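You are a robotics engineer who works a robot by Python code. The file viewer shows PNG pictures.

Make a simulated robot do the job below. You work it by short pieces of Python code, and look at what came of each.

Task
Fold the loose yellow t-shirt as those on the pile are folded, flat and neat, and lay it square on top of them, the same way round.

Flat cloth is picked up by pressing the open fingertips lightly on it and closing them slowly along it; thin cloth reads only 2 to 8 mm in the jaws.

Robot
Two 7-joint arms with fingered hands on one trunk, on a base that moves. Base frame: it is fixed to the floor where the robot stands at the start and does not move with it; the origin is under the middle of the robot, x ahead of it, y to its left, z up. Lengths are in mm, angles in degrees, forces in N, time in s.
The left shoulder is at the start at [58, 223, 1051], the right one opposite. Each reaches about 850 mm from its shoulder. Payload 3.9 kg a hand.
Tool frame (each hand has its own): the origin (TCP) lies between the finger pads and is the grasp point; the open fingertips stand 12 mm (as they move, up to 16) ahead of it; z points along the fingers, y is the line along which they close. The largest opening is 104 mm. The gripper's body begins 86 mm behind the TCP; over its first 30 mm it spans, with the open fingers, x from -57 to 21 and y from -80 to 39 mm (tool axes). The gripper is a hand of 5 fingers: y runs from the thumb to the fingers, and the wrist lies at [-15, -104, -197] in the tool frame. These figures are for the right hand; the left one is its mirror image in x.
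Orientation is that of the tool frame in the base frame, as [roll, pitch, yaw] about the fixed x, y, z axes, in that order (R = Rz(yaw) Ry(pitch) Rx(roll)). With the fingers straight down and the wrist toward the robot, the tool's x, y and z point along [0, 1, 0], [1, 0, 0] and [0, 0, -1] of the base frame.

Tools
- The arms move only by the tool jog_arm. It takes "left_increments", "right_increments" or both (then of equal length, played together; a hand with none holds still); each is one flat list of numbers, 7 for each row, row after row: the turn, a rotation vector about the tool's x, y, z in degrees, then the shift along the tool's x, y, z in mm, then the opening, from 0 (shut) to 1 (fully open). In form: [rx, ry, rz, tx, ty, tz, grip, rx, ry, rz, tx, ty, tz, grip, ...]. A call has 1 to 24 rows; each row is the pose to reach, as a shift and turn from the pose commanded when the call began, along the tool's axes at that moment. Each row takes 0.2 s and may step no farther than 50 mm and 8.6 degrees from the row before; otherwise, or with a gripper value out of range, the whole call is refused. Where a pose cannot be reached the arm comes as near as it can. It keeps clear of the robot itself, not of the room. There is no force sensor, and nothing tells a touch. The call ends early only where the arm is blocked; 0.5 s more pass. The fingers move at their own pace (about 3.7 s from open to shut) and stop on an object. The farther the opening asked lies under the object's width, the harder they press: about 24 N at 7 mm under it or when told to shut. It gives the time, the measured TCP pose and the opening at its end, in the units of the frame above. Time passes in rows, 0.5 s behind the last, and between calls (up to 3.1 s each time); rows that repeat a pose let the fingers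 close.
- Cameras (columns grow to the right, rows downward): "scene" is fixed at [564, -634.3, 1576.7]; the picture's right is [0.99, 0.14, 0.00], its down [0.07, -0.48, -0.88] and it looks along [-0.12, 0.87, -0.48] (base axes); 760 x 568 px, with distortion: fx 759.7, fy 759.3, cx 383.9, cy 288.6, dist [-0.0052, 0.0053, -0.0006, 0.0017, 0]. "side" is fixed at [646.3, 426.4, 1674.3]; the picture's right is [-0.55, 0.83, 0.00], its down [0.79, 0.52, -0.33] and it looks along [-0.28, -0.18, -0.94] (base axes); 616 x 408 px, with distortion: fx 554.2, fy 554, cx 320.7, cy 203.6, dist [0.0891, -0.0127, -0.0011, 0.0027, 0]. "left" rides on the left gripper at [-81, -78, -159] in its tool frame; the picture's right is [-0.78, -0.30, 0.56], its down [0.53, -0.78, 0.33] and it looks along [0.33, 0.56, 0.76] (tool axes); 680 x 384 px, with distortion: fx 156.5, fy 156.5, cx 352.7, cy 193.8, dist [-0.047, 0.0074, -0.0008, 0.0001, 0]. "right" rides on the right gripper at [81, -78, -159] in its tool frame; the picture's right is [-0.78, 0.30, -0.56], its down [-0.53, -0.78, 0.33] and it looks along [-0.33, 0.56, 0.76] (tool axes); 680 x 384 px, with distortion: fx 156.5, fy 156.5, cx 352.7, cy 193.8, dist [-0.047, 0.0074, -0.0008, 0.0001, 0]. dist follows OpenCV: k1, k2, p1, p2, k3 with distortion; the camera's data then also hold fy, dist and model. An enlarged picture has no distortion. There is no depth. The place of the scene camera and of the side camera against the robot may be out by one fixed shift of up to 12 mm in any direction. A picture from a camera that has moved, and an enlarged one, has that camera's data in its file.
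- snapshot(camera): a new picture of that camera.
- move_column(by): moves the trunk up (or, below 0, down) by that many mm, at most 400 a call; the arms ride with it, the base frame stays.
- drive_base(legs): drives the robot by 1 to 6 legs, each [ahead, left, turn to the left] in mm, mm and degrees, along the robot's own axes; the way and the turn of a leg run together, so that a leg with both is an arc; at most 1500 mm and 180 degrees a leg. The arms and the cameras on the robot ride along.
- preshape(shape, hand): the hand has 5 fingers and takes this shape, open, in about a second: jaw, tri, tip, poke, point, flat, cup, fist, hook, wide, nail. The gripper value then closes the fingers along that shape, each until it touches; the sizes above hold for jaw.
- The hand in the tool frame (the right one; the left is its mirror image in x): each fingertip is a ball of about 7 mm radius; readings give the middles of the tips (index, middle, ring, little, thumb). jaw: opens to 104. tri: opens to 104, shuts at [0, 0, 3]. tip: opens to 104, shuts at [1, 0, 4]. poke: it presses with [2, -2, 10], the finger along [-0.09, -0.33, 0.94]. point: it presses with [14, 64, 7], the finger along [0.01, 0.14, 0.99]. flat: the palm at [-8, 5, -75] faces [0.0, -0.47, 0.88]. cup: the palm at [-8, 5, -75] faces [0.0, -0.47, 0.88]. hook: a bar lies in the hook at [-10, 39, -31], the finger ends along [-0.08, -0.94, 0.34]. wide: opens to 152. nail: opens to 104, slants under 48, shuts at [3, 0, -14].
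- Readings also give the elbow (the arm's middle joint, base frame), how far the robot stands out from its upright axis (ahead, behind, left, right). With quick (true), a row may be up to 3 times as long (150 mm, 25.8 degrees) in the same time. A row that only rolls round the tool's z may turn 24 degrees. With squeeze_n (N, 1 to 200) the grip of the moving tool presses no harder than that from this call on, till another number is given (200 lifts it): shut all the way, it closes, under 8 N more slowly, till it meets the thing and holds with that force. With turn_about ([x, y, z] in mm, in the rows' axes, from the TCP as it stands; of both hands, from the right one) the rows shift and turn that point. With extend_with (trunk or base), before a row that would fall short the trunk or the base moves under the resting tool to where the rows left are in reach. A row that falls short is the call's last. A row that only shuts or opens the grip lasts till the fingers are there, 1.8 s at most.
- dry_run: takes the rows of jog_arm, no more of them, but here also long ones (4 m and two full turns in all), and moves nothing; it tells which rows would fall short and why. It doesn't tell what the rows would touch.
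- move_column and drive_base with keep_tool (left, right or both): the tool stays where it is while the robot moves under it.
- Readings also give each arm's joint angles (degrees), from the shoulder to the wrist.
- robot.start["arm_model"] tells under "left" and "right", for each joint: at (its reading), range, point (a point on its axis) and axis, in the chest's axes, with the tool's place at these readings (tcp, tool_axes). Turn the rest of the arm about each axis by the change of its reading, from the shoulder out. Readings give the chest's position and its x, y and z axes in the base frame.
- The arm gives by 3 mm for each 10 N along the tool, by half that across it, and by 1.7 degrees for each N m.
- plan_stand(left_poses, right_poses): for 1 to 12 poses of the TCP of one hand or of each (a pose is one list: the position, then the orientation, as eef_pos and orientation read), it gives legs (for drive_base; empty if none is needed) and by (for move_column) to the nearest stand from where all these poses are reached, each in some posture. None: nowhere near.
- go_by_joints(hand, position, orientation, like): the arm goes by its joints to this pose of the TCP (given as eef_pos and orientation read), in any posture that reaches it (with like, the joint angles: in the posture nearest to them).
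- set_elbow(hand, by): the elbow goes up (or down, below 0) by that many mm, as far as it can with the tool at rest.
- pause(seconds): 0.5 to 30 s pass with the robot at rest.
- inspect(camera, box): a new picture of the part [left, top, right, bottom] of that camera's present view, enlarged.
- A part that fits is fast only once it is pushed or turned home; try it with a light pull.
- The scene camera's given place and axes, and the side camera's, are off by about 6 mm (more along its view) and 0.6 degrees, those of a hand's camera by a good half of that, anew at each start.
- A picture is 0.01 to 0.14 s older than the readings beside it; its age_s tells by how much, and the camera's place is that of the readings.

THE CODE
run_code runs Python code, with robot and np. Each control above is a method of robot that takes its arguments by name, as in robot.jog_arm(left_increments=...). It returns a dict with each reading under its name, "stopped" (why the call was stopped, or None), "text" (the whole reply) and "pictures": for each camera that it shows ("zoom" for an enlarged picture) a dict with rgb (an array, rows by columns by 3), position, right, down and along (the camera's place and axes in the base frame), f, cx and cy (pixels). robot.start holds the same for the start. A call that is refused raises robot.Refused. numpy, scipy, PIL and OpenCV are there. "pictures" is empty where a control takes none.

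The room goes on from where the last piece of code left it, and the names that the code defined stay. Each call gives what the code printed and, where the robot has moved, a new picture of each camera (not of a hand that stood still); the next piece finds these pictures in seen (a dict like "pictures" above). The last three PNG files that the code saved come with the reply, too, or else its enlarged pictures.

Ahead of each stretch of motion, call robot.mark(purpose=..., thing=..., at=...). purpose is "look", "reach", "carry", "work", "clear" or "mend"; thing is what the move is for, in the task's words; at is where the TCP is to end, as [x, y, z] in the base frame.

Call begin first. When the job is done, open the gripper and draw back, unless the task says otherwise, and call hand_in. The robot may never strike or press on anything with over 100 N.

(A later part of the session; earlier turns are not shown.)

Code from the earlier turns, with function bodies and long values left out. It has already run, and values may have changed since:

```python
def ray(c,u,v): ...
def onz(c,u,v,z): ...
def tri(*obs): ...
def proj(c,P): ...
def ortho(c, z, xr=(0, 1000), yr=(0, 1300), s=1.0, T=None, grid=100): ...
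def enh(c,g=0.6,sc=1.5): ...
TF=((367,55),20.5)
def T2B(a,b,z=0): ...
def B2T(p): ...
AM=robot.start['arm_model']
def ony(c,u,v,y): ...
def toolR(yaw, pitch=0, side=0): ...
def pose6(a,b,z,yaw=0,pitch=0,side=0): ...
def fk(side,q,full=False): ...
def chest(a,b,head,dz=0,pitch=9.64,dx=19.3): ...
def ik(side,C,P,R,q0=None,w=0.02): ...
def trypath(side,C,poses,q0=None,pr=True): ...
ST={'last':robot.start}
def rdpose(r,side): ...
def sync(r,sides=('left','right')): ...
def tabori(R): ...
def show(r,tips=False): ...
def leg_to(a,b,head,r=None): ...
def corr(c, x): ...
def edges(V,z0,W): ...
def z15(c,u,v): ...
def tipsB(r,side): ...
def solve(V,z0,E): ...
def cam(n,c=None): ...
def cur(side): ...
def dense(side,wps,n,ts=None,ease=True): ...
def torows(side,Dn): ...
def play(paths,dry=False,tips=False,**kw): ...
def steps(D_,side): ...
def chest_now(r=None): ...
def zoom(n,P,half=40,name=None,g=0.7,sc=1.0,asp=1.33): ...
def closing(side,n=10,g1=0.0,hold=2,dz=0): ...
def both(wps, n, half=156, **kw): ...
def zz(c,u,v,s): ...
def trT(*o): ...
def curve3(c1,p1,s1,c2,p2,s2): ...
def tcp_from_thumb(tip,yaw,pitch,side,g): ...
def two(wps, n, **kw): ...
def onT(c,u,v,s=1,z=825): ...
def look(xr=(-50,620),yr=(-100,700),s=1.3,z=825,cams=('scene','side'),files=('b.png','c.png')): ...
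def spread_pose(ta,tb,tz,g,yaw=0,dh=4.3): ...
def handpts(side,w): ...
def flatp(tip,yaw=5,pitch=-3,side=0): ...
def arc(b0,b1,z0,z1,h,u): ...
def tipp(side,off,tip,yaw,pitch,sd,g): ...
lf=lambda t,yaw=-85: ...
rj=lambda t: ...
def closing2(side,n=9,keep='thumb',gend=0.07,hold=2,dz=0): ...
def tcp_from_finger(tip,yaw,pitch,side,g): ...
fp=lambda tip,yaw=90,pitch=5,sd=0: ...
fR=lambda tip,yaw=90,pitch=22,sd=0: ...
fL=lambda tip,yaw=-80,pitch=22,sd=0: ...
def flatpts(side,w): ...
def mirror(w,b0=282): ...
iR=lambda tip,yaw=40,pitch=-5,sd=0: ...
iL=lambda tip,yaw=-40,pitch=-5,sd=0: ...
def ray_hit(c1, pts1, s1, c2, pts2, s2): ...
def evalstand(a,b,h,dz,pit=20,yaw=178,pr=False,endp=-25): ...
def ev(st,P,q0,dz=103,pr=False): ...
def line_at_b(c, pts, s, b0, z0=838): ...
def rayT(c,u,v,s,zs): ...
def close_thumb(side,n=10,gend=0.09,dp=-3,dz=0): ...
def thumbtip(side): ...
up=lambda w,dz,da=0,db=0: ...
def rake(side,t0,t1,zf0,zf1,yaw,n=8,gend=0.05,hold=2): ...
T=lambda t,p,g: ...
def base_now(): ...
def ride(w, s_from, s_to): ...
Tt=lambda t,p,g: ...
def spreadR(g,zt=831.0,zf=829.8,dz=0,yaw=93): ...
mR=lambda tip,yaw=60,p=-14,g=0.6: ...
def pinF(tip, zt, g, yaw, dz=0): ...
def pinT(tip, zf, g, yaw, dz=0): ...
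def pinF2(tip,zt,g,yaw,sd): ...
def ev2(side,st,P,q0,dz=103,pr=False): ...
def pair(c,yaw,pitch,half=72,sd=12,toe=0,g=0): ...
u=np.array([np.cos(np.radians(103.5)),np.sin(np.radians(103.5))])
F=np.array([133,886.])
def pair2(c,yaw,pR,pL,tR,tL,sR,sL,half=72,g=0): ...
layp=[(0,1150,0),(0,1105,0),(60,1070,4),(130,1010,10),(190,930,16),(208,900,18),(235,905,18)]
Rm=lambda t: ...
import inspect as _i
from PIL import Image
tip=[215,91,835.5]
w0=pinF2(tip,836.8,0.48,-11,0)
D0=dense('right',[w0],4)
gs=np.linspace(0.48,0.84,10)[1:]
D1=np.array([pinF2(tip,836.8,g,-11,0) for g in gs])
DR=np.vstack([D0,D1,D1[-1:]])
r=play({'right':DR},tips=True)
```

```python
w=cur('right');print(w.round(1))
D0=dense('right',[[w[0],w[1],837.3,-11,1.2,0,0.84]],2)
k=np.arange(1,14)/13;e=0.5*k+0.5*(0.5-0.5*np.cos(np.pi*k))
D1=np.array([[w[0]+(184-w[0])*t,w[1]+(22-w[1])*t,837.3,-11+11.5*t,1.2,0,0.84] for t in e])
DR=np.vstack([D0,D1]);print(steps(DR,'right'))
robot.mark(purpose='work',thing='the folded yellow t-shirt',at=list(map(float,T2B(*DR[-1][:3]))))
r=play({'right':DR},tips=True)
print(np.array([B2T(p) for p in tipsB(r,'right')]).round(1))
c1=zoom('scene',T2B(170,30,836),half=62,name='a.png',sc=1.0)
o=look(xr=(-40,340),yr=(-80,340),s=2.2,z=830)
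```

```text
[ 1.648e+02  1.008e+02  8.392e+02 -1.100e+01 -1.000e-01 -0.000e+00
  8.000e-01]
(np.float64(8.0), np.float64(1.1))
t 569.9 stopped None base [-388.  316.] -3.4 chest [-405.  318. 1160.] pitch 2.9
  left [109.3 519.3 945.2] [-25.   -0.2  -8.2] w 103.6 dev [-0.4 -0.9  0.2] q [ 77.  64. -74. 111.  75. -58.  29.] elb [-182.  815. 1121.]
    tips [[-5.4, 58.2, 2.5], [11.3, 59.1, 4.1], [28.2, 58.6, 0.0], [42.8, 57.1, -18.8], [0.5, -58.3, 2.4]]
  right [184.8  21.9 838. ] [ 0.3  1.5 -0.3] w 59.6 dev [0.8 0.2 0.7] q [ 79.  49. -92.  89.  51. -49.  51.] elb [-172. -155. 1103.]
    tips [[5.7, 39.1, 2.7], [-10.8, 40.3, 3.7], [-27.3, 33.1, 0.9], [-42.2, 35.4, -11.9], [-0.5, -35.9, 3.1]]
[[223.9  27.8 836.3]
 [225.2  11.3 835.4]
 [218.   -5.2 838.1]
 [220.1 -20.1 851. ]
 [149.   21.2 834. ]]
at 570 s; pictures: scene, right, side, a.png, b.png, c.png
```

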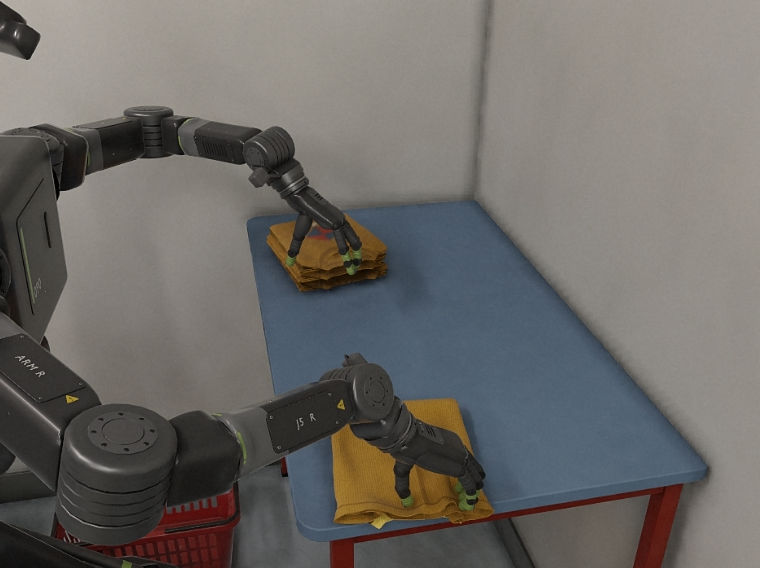

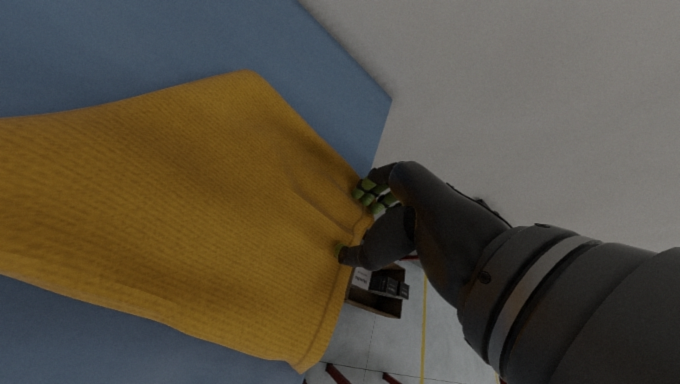

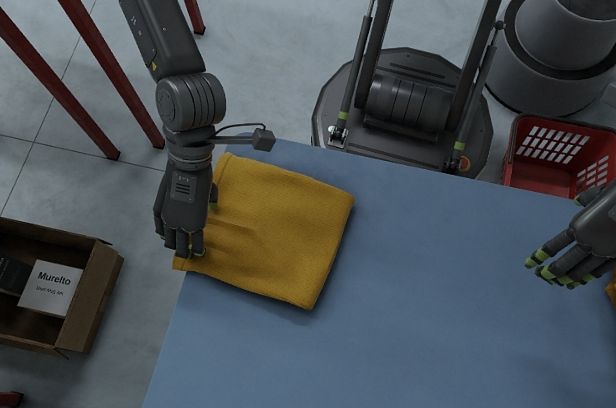

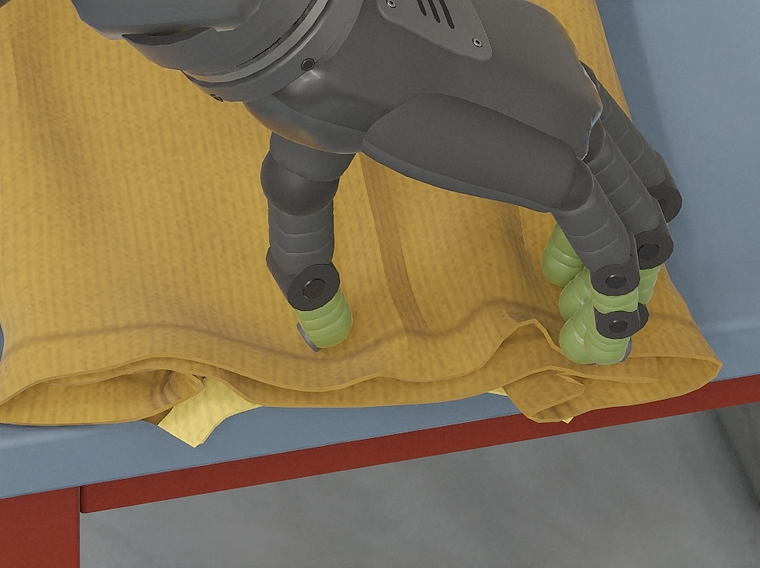

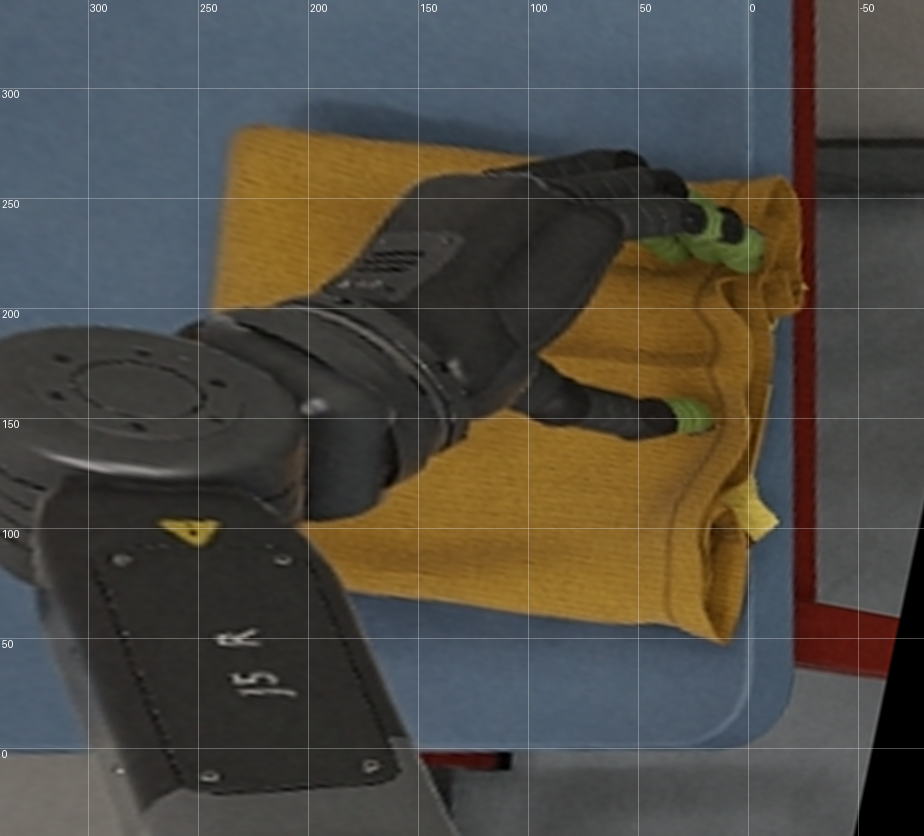

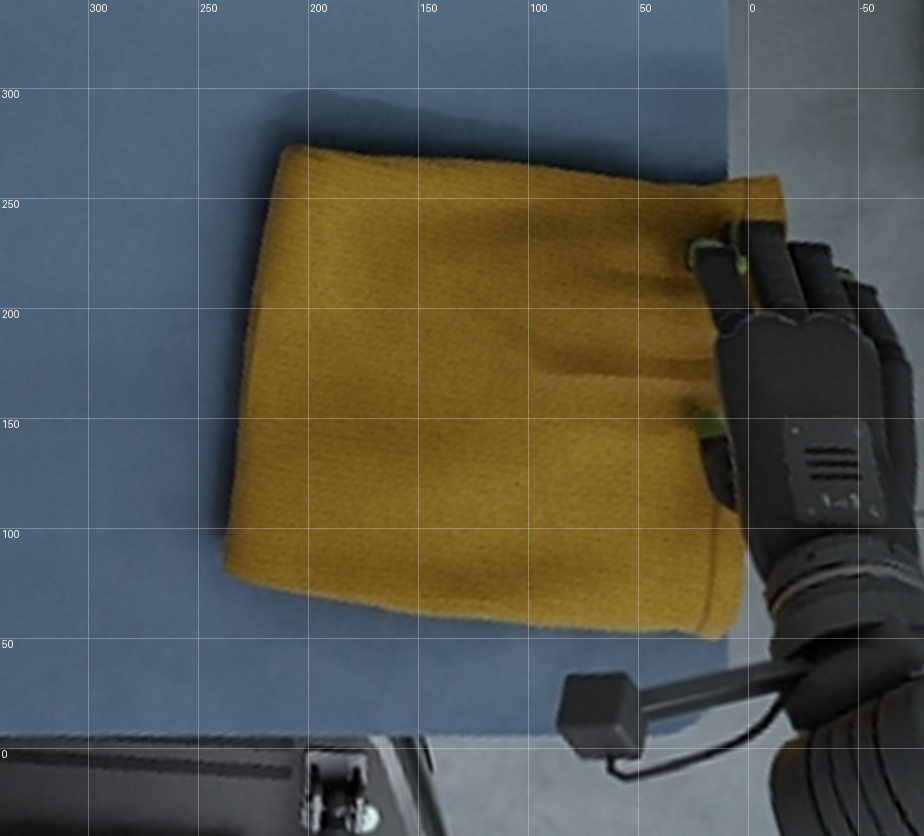

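```python
D0=dense('right',[[184,24,854,0,1.5,0,0.86],[160,50,868,-1,1.5,0,0.99],[138,72,858,-3,1.5,0,0.99],[137,72,837.3,-3,1.5,0,0.99]],13,ts=[3,6.5,10,13])
k=np.arange(1,9)/8;e=0.5*k+0.5*(0.5-0.5*np.cos(np.pi*k))
D1=np.array([[137+2*t,72-20*t,837.3,-3+9*t,1.5,0,0.99] for t in e])
DR=np.vstack([D0,D0[-1:],D1]);print(steps(DR,'right'))
robot.mark(purpose='work',thing='the folded yellow t-shirt',at=list(map(float,T2B(*DR[-1][:3]))))
r=play({'right':DR},tips=True)
print(np.array([B2T(p) for p in tipsB(r,'right')]).round(1))
c1=zoom('scene',T2B(160,20,836),half=68,name='a.png',sc=1.0)
o=look(xr=(-40,340),yr=(-80,340),s=2.2,z=830)
```

```text
(np.float64(16.6), np.float64(1.4))
t 574.8 stopped None base [-388.  316.] -3.4 chest [-405.  318. 1161.] pitch 2.9
  left [109.  519.2 945.3] [-25.   -0.2  -8.2] w 103.6 dev [-0.6 -1.1  0.3] q [ 77.  64. -74. 111.  75. -58.  29.] elb [-182.  815. 1121.]
    tips [[-5.4, 58.2, 2.5], [11.3, 59.1, 4.1], [28.2, 58.6, 0.0], [42.8, 57.1, -18.8], [0.5, -58.3, 2.4]]
  right [139.3  51.8 838.3] [6.  1.7 0.1] w 96.0 dev [ 0.3 -0.1  1. ] q [ 79.  53. -95. 100.  47. -49.  55.] elb [-190. -170. 1108.]
    tips [[5.9, 57.2, 3.2], [-11.2, 57.9, 4.7], [-28.1, 58.8, -0.1], [-42.2, 53.0, -17.1], [0.3, -60.1, 1.8]]
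[[195.6  63.7 836.8]
 [198.1  46.7 835.3]
 [200.7  30.  840.1]
 [195.9  15.3 856.9]
 [ 79.5  45.8 834.7]]
at 576 s; pictures: scene, right, side, a.png, b.png, c.png
```

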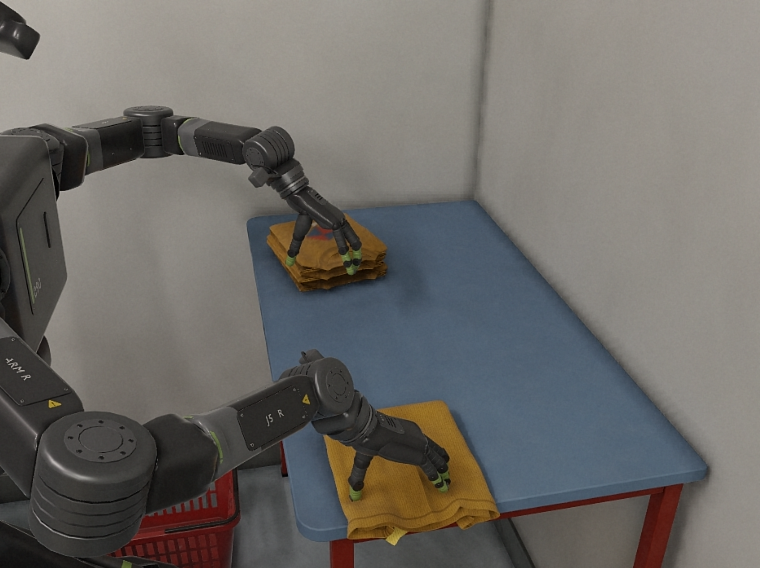

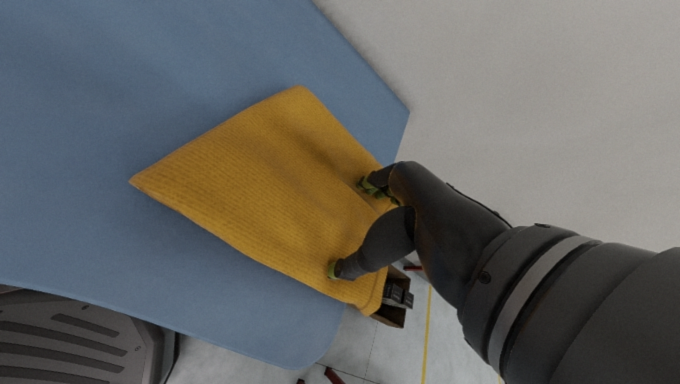

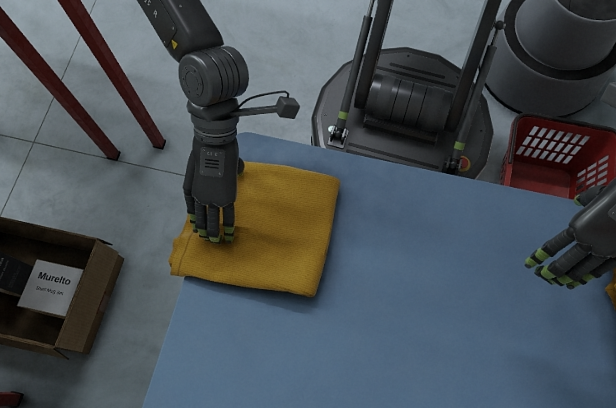

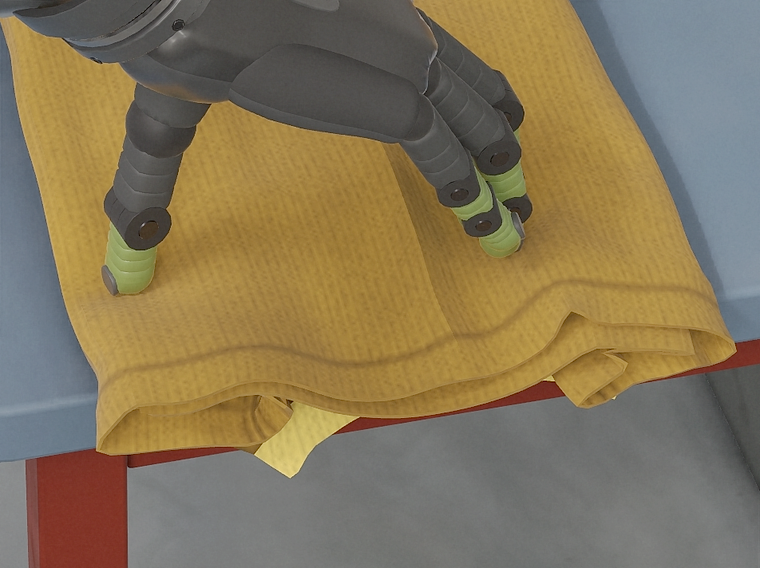

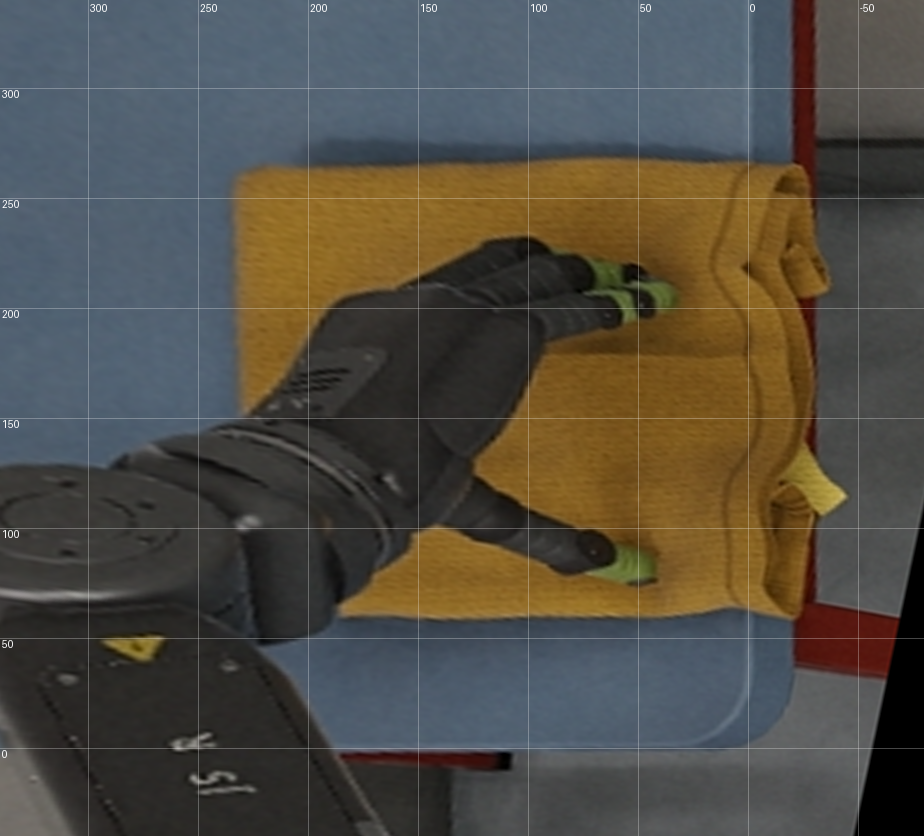

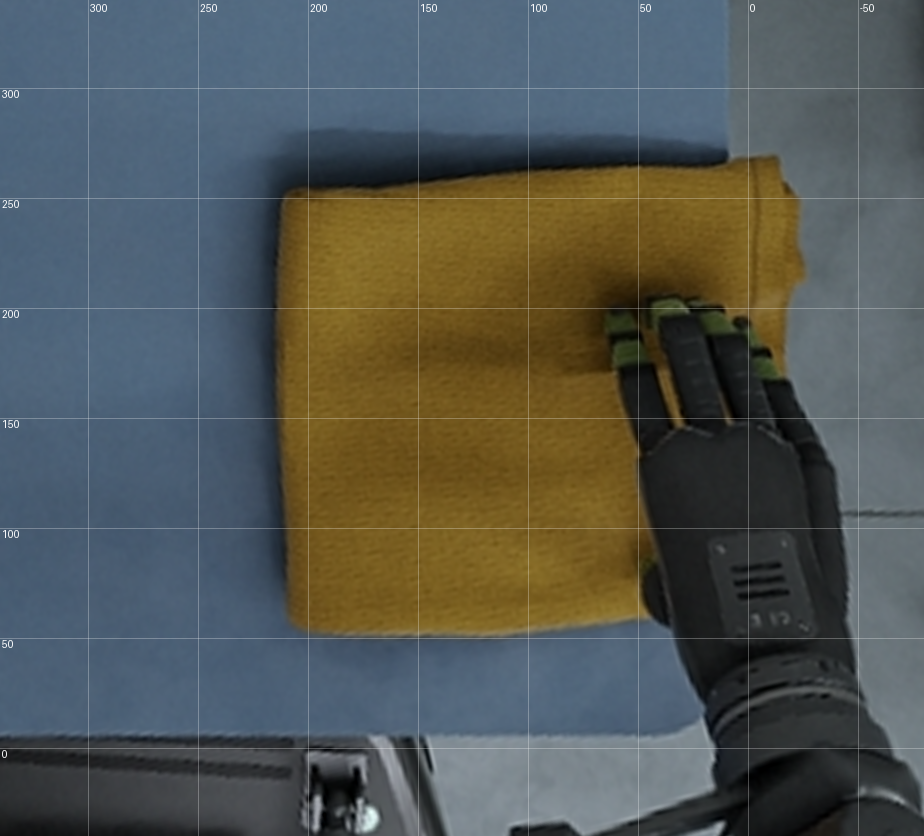

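```python
print({k:v for k,v in ST['last'].items() if 'stand' in k or 'reach' in k})
aR,aL=87,231
def gripseq(side,a,bt=29,zt=835.0):
    sd=12 if side=='right' else -12
    # (thumb b, thumb z, pitch, g)
    S=[(bt,880,-22,0.72),(bt,zt,-24,0.72),(bt,zt,-31,0.52),(bt,zt,-32,0.36),(bt,zt,-27,0.27),(bt,zt,-17,0.20),(bt,zt,-7,0.13),(bt,zt,-3,0.07)]
    return [tcp_from_thumb([a,b,z],-90,p,sd,g) for b,z,p,g in S]
for side,a in (('right',aR),('left',aL)):
    for w in gripseq(side,a):
        h=handpts(side,w);print(side,np.round(w[:5]),{k:h[k].astype(int).tolist() for k in ('index','middle','ring','little','cam','wrist')})
qR=ST['last']['right_joint angles'];qL=ST['last']['left_joint angles']
for st in [(-190,330,-60),(-190,290,-50),(-200,300,-55),(-180,300,-55),(-215,280,-50),(-200,270,-55),(-200,290,-62)]:
    out=[]
    for side,a,q in (('right',aR,qR),('left',aL,qL)):
        P=gripseq(side,a);i=0 if side=='right' else 1
        lift=[pair((160,30,900),-90,0)[i],pair((160,50,1000),-84,0)[i],pair((160,60,1080),-72,0)[i],pair((150,70,1150),-55,0)[i]]
        e=ev2(side,st,P+lift,q);out.append(e[:3])
    print(st,out)
```

```text
{'stands out': [620.0, 380.0, 580.0, 540.0]}
right [ 86. -14. 866. -90. -22.] {'index': [93, -54, 847], 'middle': [76, -53, 843], 'ring': [59, -53, 844], 'little': [42, -58, 851], 'cam': [133, -6, 1055], 'wrist': [31, 12, 1081]}
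right [ 86. -13. 819. -90. -24.] {'index': [93, -53, 799], 'middle': [76, -52, 795], 'ring': [59, -52, 796], 'little': [42, -57, 803], 'cam': [133, -12, 1009], 'wrist': [31, 5, 1035]}
right [ 86.  -2. 820. -90. -31.] {'index': [93, -30, 800], 'middle': [76, -29, 797], 'ring': [59, -29, 797], 'little': [42, -35, 803], 'cam': [133, -24, 1008], 'wrist': [31, -11, 1036]}
right [ 86.   5. 824. -90. -32.] {'index': [93, -16, 807], 'middle': [76, -14, 804], 'ring': [59, -14, 805], 'little': [42, -20, 811], 'cam': [133, -20, 1011], 'wrist': [31, -7, 1039]}
right [ 86.   8. 828. -90. -27.] {'index': [93, -10, 816], 'middle': [76, -8, 813], 'ring': [59, -8, 813], 'little': [42, -14, 820], 'cam': [133, 0, 1017], 'wrist': [31, 15, 1044]}
right [ 86.  11. 833. -90. -17.] {'index': [93, -5, 825], 'middle': [76, -4, 821], 'ring': [59, -4, 822], 'little': [42, -9, 829], 'cam': [133, 35, 1020], 'wrist': [31, 55, 1044]}
right [ 86.  14. 836. -90.  -7.] {'index': [93, 1, 832], 'middle': [76, 1, 828], 'ring': [59, 1, 829], 'little': [42, -2, 837], 'cam': [133, 71, 1017], 'wrist': [31, 95, 1037]}
right [ 86.  18. 837. -90.  -3.] {'index': [93, 7, 834], 'middle': [76, 7, 831], 'ring': [59, 7, 831], 'little': [42, 4, 839], 'cam': [133, 87, 1014], 'wrist': [31, 112, 1032]}
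left [232. -14. 866. -90. -22.] {'index': [225, -54, 847], 'middle': [242, -53, 843], 'ring': [259, -53, 844], 'little': [276, -58, 851], 'cam': [185, -6, 1055], 'wrist': [287, 12, 1081]}
left [232. -13. 819. -90. -24.] {'index': [225, -53, 799], 'middle': [242, -52, 795], 'ring': [259, -52, 796], 'little': [276, -57, 803], 'cam': [185, -12, 1009], 'wrist': [287, 5, 1035]}
left [232.  -2. 820. -90. -31.] {'index': [225, -30, 800], 'middle': [242, -29, 797], 'ring': [259, -29, 797], 'little': [276, -35, 803], 'cam': [185, -24, 1008], 'wrist': [287, -11, 1036]}
left [232.   5. 824. -90. -32.] {'index': [225, -16, 807], 'middle': [242, -14, 804], 'ring': [259, -14, 805], 'little': [276, -20, 811], 'cam': [185, -20, 1011], 'wrist': [287, -7, 1039]}
left [232.   8. 828. -90. -27.] {'index': [225, -10, 816], 'middle': [242, -8, 813], 'ring': [259, -8, 813], 'little': [276, -14, 820], 'cam': [185, 0, 1017], 'wrist': [287, 15, 1044]}
left [232.  11. 833. -90. -17.] {'index': [225, -5, 825], 'middle': [242, -4, 821], 'ring': [259, -4, 822], 'little': [276, -9, 829], 'cam': [185, 35, 1020], 'wrist': [287, 55, 1044]}
left [232.  14. 836. -90.  -7.] {'index': [225, 1, 832], 'middle': [242, 1, 828], 'ring': [259, 1, 829], 'little': [276, -2, 837], 'cam': [185, 71, 1017], 'wrist': [287, 95, 1037]}
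left [232.  18. 837. -90.  -3.] {'index': [225, 7, 834], 'middle': [242, 7, 831], 'ring': [259, 7, 831], 'little': [276, 4, 839], 'cam': [185, 87, 1014], 'wrist': [287, 112, 1032]}
(-190, 330, -60) [(0.0, 3, 6), (0.0, 17, 4)]
(-190, 290, -50) [(0.0, 0, 6), (0.0, 19, 4)]
(-200, 300, -55) [(0.0, 0, 6), (0.0, 18, 4)]
(-180, 300, -55) [(0.0, 0, 6), (0.0, 16, 4)]
(-215, 280, -50) [(0.0, 0, 6), (0.0, 21, 4)]
(-200, 270, -55) [(0.0, 0, 6), (0.0, 15, 4)]
(-200, 290, -62) [(0.0, 0, 6), (0.0, 13, 4)]
at 576 s; pictures: none, as the robot has not moved
```

```python
def gripseq(side,a,bt=29,zt=835.0,toe=6):
    sd=12 if side=='right' else -12;y=-90+(toe if side=='right' else -toe)
    S=[(bt,880,-22,0.72),(bt,zt,-24,0.72),(bt,zt,-30,0.52),(bt,zt,-31,0.36),(bt,zt,-26,0.27),(bt,zt,-15,0.20),(bt,zt,-4,0.13),(bt,zt,0,0.07)]
    return [tcp_from_thumb([a,b,z],y,p,sd,g) for b,z,p,g in S]
print(np.round(AM['right']['range']),np.round(AM['left']['range']))
for dz in (103,150,205):
  for st in [(-190,330,-60),(-190,290,-50),(-170,320,-50),(-200,300,-40)]:
    out=[]
    for side,a,q in (('right',aR,qR),('left',aL,qL)):
        P=gripseq(side,a);i=0 if side=='right' else 1
        lift=[pair((160,30,900),-90,0,toe=6)[i],pair((160,50,1000),-84,0,toe=6)[i],pair((160,60,1080),-72,0,toe=6)[i],pair((150,70,1150),-55,0,toe=6)[i]]
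        e=ev2(side,st,P,q,dz);e2=ev2(side,st,lift,e[3],dz);out.append((e[:3],e2[:3]))
    print(dz,st,out)
```

```text
[[ -66.  170.]
 [ -23.  147.]
 [-147.  147.]
 [   2.  144.]
 [-164.  164.]
 [-115.  115.]
 [-172.  172.]] [[ -66.  170.]
 [ -23.  147.]
 [-147.  147.]
 [   2.  144.]
 [-164.  164.]
 [-115.  115.]
 [-172.  172.]]
103 (-190, 330, -60) [((0.0, 17, 6), (0.0, 6, 6)), ((0.0, 38, 6), (0.0, 19, 4))]
103 (-190, 290, -50) [((0.0, 9, 6), (0.0, 0, 6)), ((0.0, 37, 6), (0.0, 20, 4))]
103 (-170, 320, -50) [((0.0, 10, 6), (0.0, 0, 6)), ((0.0, 37, 6), (0.0, 22, 4))]
103 (-200, 300, -40) [((0.0, 6, 6), (0.0, 0, 6)), ((0.0, 34, 2), (0.0, 30, 6))]
150 (-190, 330, -60) [((0.0, 20, 6), (0.0, 7, 6)), ((0.0, 43, 6), (0.0, 14, 4))]
150 (-190, 290, -50) [((0.0, 11, 6), (0.0, 0, 6)), ((0.0, 41, 6), (0.0, 16, 4))]
150 (-170, 320, -50) [((0.0, 12, 6), (0.0, 0, 6)), ((0.0, 41, 6), (0.0, 17, 4))]
150 (-200, 300, -40) [((0.0, 8, 6), (0.0, 0, 6)), ((0.0, 31, 2), (0.0, 26, 4))]
205 (-190, 330, -60) [((0.0, 24, 6), (0.0, 9, 6)), ((0.0, 48, 6), (0.0, 10, 4))]
205 (-190, 290, -50) [((0.0, 15, 6), (0.0, 0, 6)), ((0.0, 46, 6), (0.0, 11, 4))]
205 (-170, 320, -50) [((0.0, 17, 6), (0.0, 0, 6)), ((0.0, 41, 2), (0.0, 13, 4))]
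205 (-200, 300, -40) [((0.0, 13, 6), (0.0, 0, 6)), ((0.0, 27, 2), (0.0, 22, 4))]
at 576 s; pictures: none, as the robot has not moved
```

```python
cl=cam('left',robot.snapshot(camera='left')['pictures']['left']);cs=cam('side',robot.snapshot(camera='side')['pictures']['side'])
ortho(cl,230,xr=(-1000,200),yr=(-200,1100),s=0.7,T=TF,grid=100).save('a.png')
ortho(cs,230,xr=(-1000,200),yr=(-200,1100),s=0.7,T=TF,grid=100).save('b.png')
Image.fromarray(cl['rgb']).resize((1360,768)).save('c.png')
print(robot.start['text'][:1800] if 'text' in robot.start else robot.start.keys())
```

```text
clock: 0.0
left_eef_pos: [341.6, 434.9, 1105.7]
left_orientation: [-180.0, 0.0, 90.1]
left_gripper_width: 103.6
left_shape: jaw
left_fingertips: [[-5.7, 57.9, 3.5], [10.7, 60.0, 3.9], [27.7, 60.1, -0.8], [43.3, 57.2, -19.3], [0.2, -59.2, 2.8]]
left_joint angles: [20.4, 91.3, 43.4, 112.8, 97.8, -105.4, 24.6]
left_elbow: [68.0, 550.0, 1074.0]
right_eef_pos: [436.4, 20.4, 1042.5]
right_orientation: [-179.9, 0.1, 90.0]
right_gripper_width: 103.6
right_shape: jaw
right_fingertips: [[6.3, 57.6, 3.2], [-11.1, 58.9, 4.5], [-28.8, 59.0, 0.1], [-42.0, 57.8, -19.7], [-0.3, -59.2, 1.3]]
right_joint angles: [115.1, 13.6, -69.4, 108.2, -106.2, 110.2, -92.1]
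right_elbow: [367.0, -282.1, 1144.0]
trunk travel left (down, up): [-175.0, 216.0]
robot x, y, heading: [-0.2, 2.0, 0.0]
stands out: [510.0, 420.0, 620.0, 340.0]
chest position: [19.3, 2.2, 1056.8]
chest axes: [[0.9859, -0.0003, -0.1675], [0.0, 1.0, -0.0021], [0.1675, 0.002, 0.9859]]
at 578 s; pictures: a.png, b.png, c.png
```

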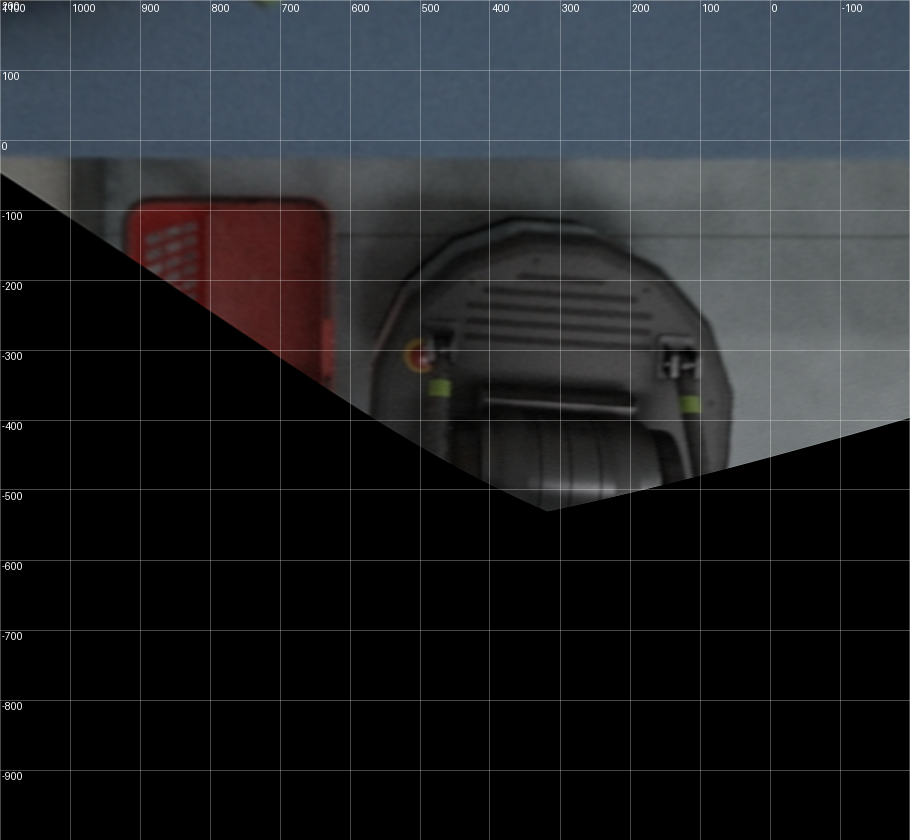

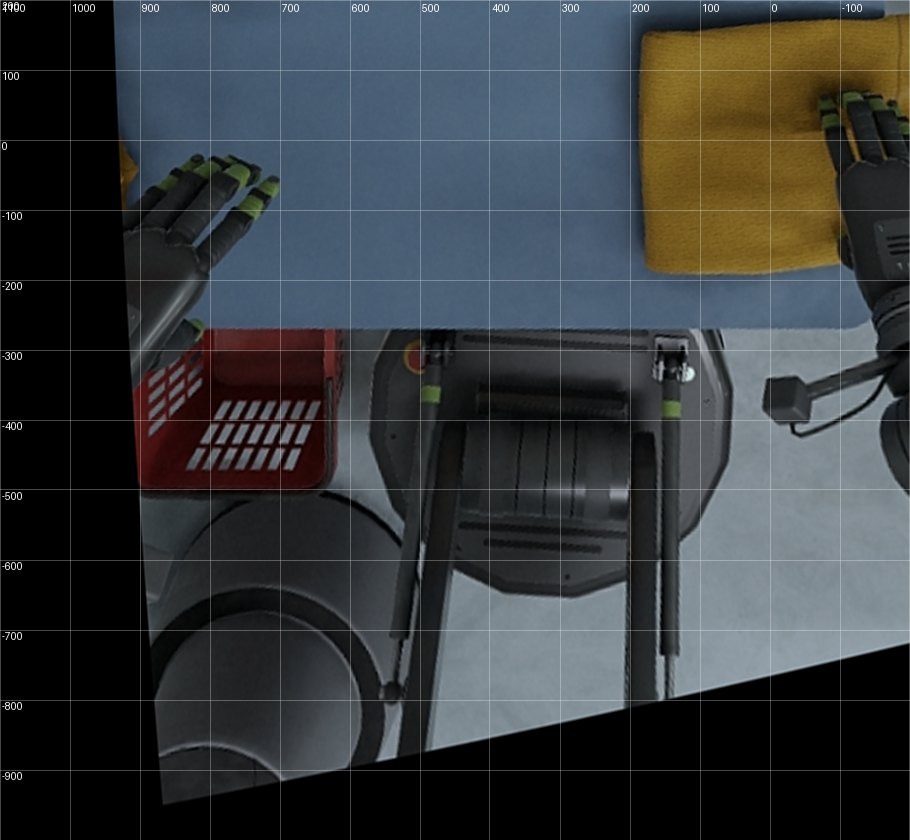

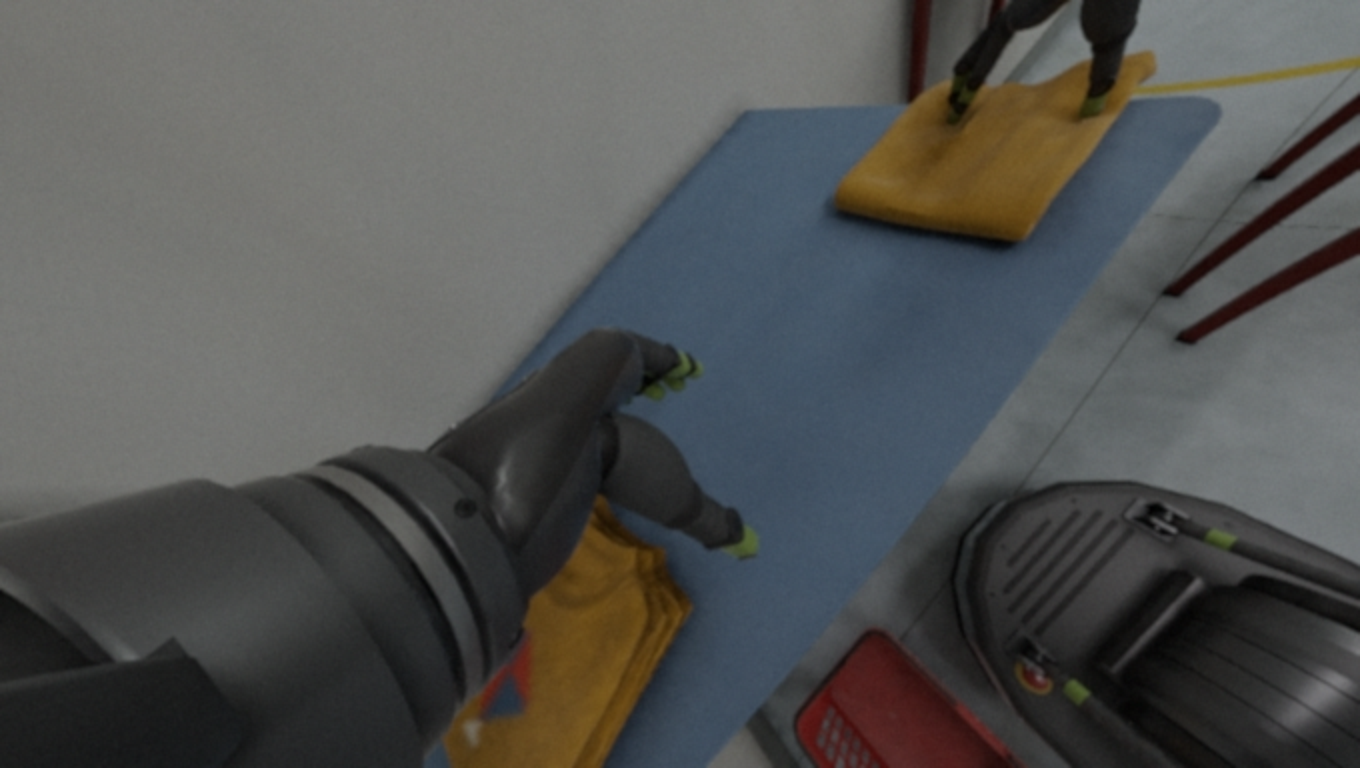

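```python
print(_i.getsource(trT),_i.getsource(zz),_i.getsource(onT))
csn=cam('scene',robot.snapshot(camera='scene')['pictures']['scene'])
z1=zoom('scene',T2B(-200,720,250),half=90,name='a.png',sc=1.0)
z2=zoom('left',T2B(-200,620,230),half=60,name='b.png',sc=1.0)
z3=zoom('side',T2B(-420,620,230),half=70,name='c.png',sc=1.0)
```

```text
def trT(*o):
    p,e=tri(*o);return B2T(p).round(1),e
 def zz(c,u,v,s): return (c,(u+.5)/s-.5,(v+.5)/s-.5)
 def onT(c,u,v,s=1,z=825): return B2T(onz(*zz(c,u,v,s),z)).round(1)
at 580 s; pictures: a.png, b.png, c.png
```

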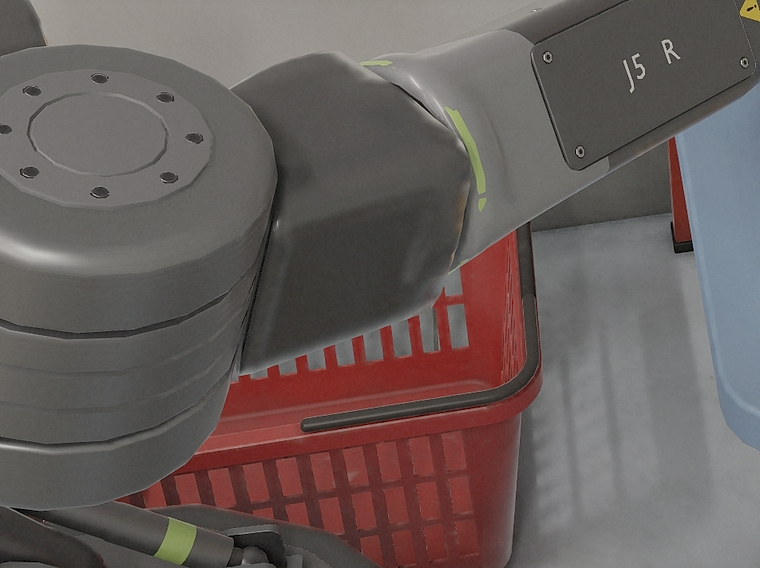

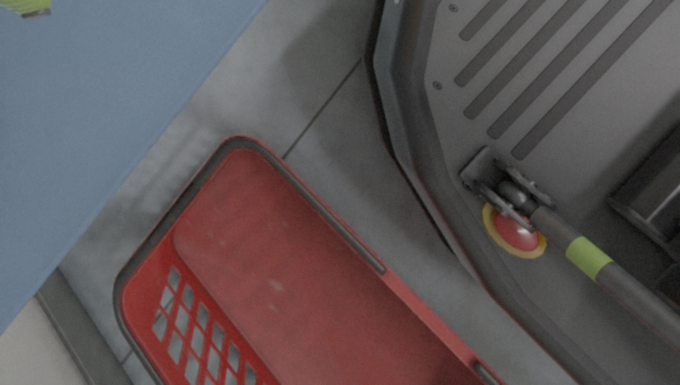

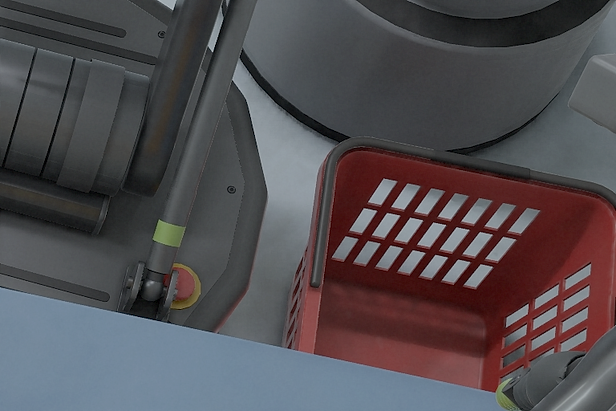

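```python
print('handle end front',trT(zz(z1,303,426,1),zz(z2,383,270,1)))
print('handle end rear',trT(zz(z3,316,284,1),zz(z2,477,367,1)))
print('button',trT(zz(z3,182,286,1),zz(z2,515,228,1)))
print('screw',trT(zz(z3,232,189,1),zz(z2,640,380,1)))
for z in (60,100,150,200,230): print(z,'side base edge',onT(z3,267,200,1,z),onT(z3,252,283,1,z),'left cam',onT(z2,483,287,1,z),onT(z2,385,150,1,z),onT(z2,364,60,1,z))
print(base_now())
```

```text
handle end front (array([-256.1,  631.4,  233.8]), [1.8, 1.8])
handle end rear (array([-345.9,  635.1,  219.8]), [0.1, 0.1])
button (array([-294.2,  499.6,  265.9]), [2.4, 2.4])
screw (array([-391.9,  529.9,  283.3]), [1.2, 1.2])
60 side base edge [-514.8  613.    60. ] [-412.5  609.8   60. ] left cam [-378.8  582.1   60. ] [-242.5  532.7   60. ] [-169.4  449.5   60. ]
100 side base edge [-492.3  604.1  100. ] [-392.6  601.   100. ] left cam [-363.9  578.9  100. ] [-232.8  531.4  100. ] [-162.5  451.4  100. ]
150 side base edge [-464.2  593.   150. ] [-367.7  589.9  150. ] left cam [-345.4  574.9  150. ] [-220.7  529.8  150. ] [-153.8  453.7  150. ]
200 side base edge [-436.1  581.8  200. ] [-342.7  578.9  200. ] left cam [-326.8  571.   200. ] [-208.6  528.1  200. ] [-145.2  456.   200. ]
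230 side base edge [-419.3  575.1  230. ] [-327.8  572.3  230. ] left cam [-315.7  568.6  230. ] [-201.3  527.2  230. ] [-140.   457.4  230. ]
(np.float64(-388.1954176208742), np.float64(316.06457843003386), -3.3999999999999986)
at 580 s; pictures: none, as the robot has not moved
```

```python
print(layp,F,u)
def laypose(s,z,p,tR,tL,sR,sL): return pair2((*(F-u*s),z),103.5,p,p,tR,tL,sR,sL)
# start postures: after the lift
st0=(-190,325,-60);Q={}
for side,a,q in (('right',aR,qR),('left',aL,qL)):
    i=0 if side=='right' else 1
    e=ev2(side,st0,gripseq(side,a),q,205)
    e=ev2(side,st0,[pair((160,30,900),-90,0,toe=6)[i],pair((160,50,1000),-84,5,toe=6)[i],pair((160,50,1080),-70,10,toe=6)[i],pair((130,-20,1150),-50,10,toe=6)[i]],e[3],205);Q[side]=e[3];print(side,e)
for dz in (150,205):
  for st in [(-172,340,55),(-172,340,66),(-172,340,76),(-172,300,66),(-172,260,66),(-172,260,76)]:
    for tR,tL,sR,sL in [(6,-6,12,-12),(0,-12,12,-12),(0,-22,12,-6)]:
        out=[]
        for i,side in enumerate(('right','left')):
            P=[laypose(s,z,p,tR,tL,sR,sL)[i] for s,z,p in layp]
            out.append(ev2(side,st,P,Q[side],dz)[:3])
        print(dz,st,(tR,tL,sR,sL),out)
```

```text
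[(0, 1150, 0), (0, 1105, 0), (60, 1070, 4), (130, 1010, 10), (190, 930, 16), (208, 900, 18), (235, 905, 18)] [133. 886.] [-0.23344536  0.97236992]
right (0.0, 6, 6, array([ 89.35227469,  25.75709861, -74.85600485, 114.32754074,
        51.44198627, -77.99804441,  74.83482378]))
left (0.0, 11, 4, array([ 80.56865687,  59.22083039, -62.54774976, 133.17997223,
        54.17983192, -83.13622832,  76.70633396]))
150 (-172, 340, 55) (6, -6, 12, -12) [(86.8, 0, 4), (0.0, 0, 6)]
150 (-172, 340, 55) (0, -12, 12, -12) [(96.8, 0, 4), (0.0, 0, 6)]
150 (-172, 340, 55) (0, -22, 12, -6) [(96.8, 0, 4), (0.0, 0, 6)]
150 (-172, 340, 66) (6, -6, 12, -12) [(0.1, 28, 4), (0.0, 0, 6)]
150 (-172, 340, 66) (0, -12, 12, -12) [(0.0, 34, 6), (0.0, 0, 6)]
150 (-172, 340, 66) (0, -22, 12, -6) [(0.0, 34, 6), (0.0, 3, 6)]
150 (-172, 340, 76) (6, -6, 12, -12) [(0.0, 30, 6), (0.0, 0, 2)]
150 (-172, 340, 76) (0, -12, 12, -12) [(0.0, 33, 6), (0.0, 2, 2)]
150 (-172, 340, 76) (0, -22, 12, -6) [(0.0, 33, 6), (0.0, 3, 2)]
150 (-172, 300, 66) (6, -6, 12, -12) [(93.8, 0, 4), (0.0, 1, 6)]
150 (-172, 300, 66) (0, -12, 12, -12) [(103.8, 0, 4), (0.0, 4, 6)]
150 (-172, 300, 66) (0, -22, 12, -6) [(103.8, 0, 4), (0.0, 8, 6)]
150 (-172, 260, 66) (6, -6, 12, -12) [(77.6, 0, 4), (0.0, 6, 6)]
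150 (-172, 260, 66) (0, -12, 12, -12) [(87.8, 0, 4), (0.0, 9, 6)]
150 (-172, 260, 66) (0, -22, 12, -6) [(87.8, 0, 4), (0.0, 13, 6)]
150 (-172, 260, 76) (6, -6, 12, -12) [(96.7, 0, 4), (0.0, 5, 2)]
150 (-172, 260, 76) (0, -12, 12, -12) [(106.7, 0, 4), (0.0, 8, 2)]
150 (-172, 260, 76) (0, -22, 12, -6) [(106.7, 0, 4), (0.0, 10, 2)]
205 (-172, 340, 55) (6, -6, 12, -12) [(75.2, 0, 4), (0.0, 0, 6)]
205 (-172, 340, 55) (0, -12, 12, -12) [(85.1, 0, 4), (0.0, 0, 6)]
205 (-172, 340, 55) (0, -22, 12, -6) [(85.1, 0, 4), (0.0, 1, 6)]
205 (-172, 340, 66) (6, -6, 12, -12) [(0.1, 35, 4), (0.0, 1, 6)]
205 (-172, 340, 66) (0, -12, 12, -12) [(0.0, 38, 6), (0.0, 4, 6)]
205 (-172, 340, 66) (0, -22, 12, -6) [(0.0, 38, 6), (0.0, 8, 6)]
205 (-172, 340, 76) (6, -6, 12, -12) [(0.0, 36, 6), (0.0, 0, 2)]
205 (-172, 340, 76) (0, -12, 12, -12) [(0.0, 38, 6), (0.0, 2, 2)]
205 (-172, 340, 76) (0, -22, 12, -6) [(0.0, 38, 6), (0.0, 4, 2)]
205 (-172, 300, 66) (6, -6, 12, -12) [(81.9, 0, 4), (0.0, 6, 6)]
205 (-172, 300, 66) (0, -12, 12, -12) [(2.0, 6, 4), (0.0, 9, 6)]
205 (-172, 300, 66) (0, -22, 12, -6) [(2.0, 6, 4), (0.0, 12, 6)]
205 (-172, 260, 66) (6, -6, 12, -12) [(66.7, 0, 4), (0.0, 10, 6)]
205 (-172, 260, 66) (0, -12, 12, -12) [(76.9, 0, 4), (0.0, 14, 6)]
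205 (-172, 260, 66) (0, -22, 12, -6) [(76.9, 0, 4), (0.0, 17, 6)]
205 (-172, 260, 76) (6, -6, 12, -12) [(84.7, 0, 4), (0.0, 5, 2)]
205 (-172, 260, 76) (0, -12, 12, -12) [(1.0, 7, 4), (0.0, 8, 2)]
205 (-172, 260, 76) (0, -22, 12, -6) [(1.0, 7, 4), (0.0, 10, 2)]
at 580 s; pictures: none, as the robot has not moved
```

```python
for st in [(-190,312,-62),(-185,312,-66),(-200,312,-66)]:
    out=[]
    for side,a,q in (('right',aR,qR),('left',aL,qL)):
        P=gripseq(side,a);i=0 if side=='right' else 1
        lift=[pair((160,30,900),-90,0,toe=6)[i],pair((160,50,1000),-84,5,toe=6)[i],pair((160,50,1080),-72,10,toe=6)[i],pair((130,-20,1120),-55,10,toe=6)[i]]
        e=ev2(side,st,P,q,205);e2=ev2(side,st,lift,e[3],205);out.append((e[:3],e2[:3]))
    print(st,out)
robot.mark(purpose='clear',thing='the folded yellow t-shirt',at=list(map(float,T2B(139,52,938))))
r=robot.move_column(by=100);sync(r);show(r);print(r['text'][:200],r['trunk travel left (down, up)'],r['stands out'])
c1=zoom('scene',T2B(160,0,830),half=62,name='a.png',sc=1.0)
o=look(xr=(-40,340),yr=(-80,340),s=2.2,z=830)
```

```text
(-190, 312, -62) [((0.0, 22, 2), (0.0, 5, 6)), ((0.0, 49, 6), (0.0, 8, 4))]
(-185, 312, -66) [((0.0, 19, 2), (0.0, 7, 6)), ((0.0, 46, 4), (0.0, 5, 4))]
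(-200, 312, -66) [((0.0, 17, 2), (0.0, 8, 6)), ((0.0, 48, 4), (0.0, 7, 4))]
t 582.2 stopped None base [-388.  316.] -3.4 chest [-418.  318. 1260.] pitch 0.2
  left [ 109.6  518.4 1044.5] [-24.9   0.2  -8.1] w 103.6 dev [0. 0. 0.] q [ 55.  57. -48. 108.  69. -68.  24.] elb [-189.  796. 1162.]
  right [139.3  51.3 936.7] [6.  1.7 0.1] w 102.2 dev [0. 0. 0.] q [ 51.  48. -58.  97.  43. -61.  37.] elb [-220. -147. 1121.]
clock: 582.2
left_eef_pos: [288.1, 578.9, 1044.5]
left_orientation: [179.8, 8.1, 85.6]
left_gripper_width: 103.6
left_shape: jaw
left_fingertips: [[-5.4, 58.2, 2.5], [11.3, 59.1, 4.1], [28.2, 58.6, 0. [-375.0, 17.0] [620.0, 310.0, 570.0, 530.0]
at 582 s; pictures: scene, right, left, side, a.png, b.png, c.png
```

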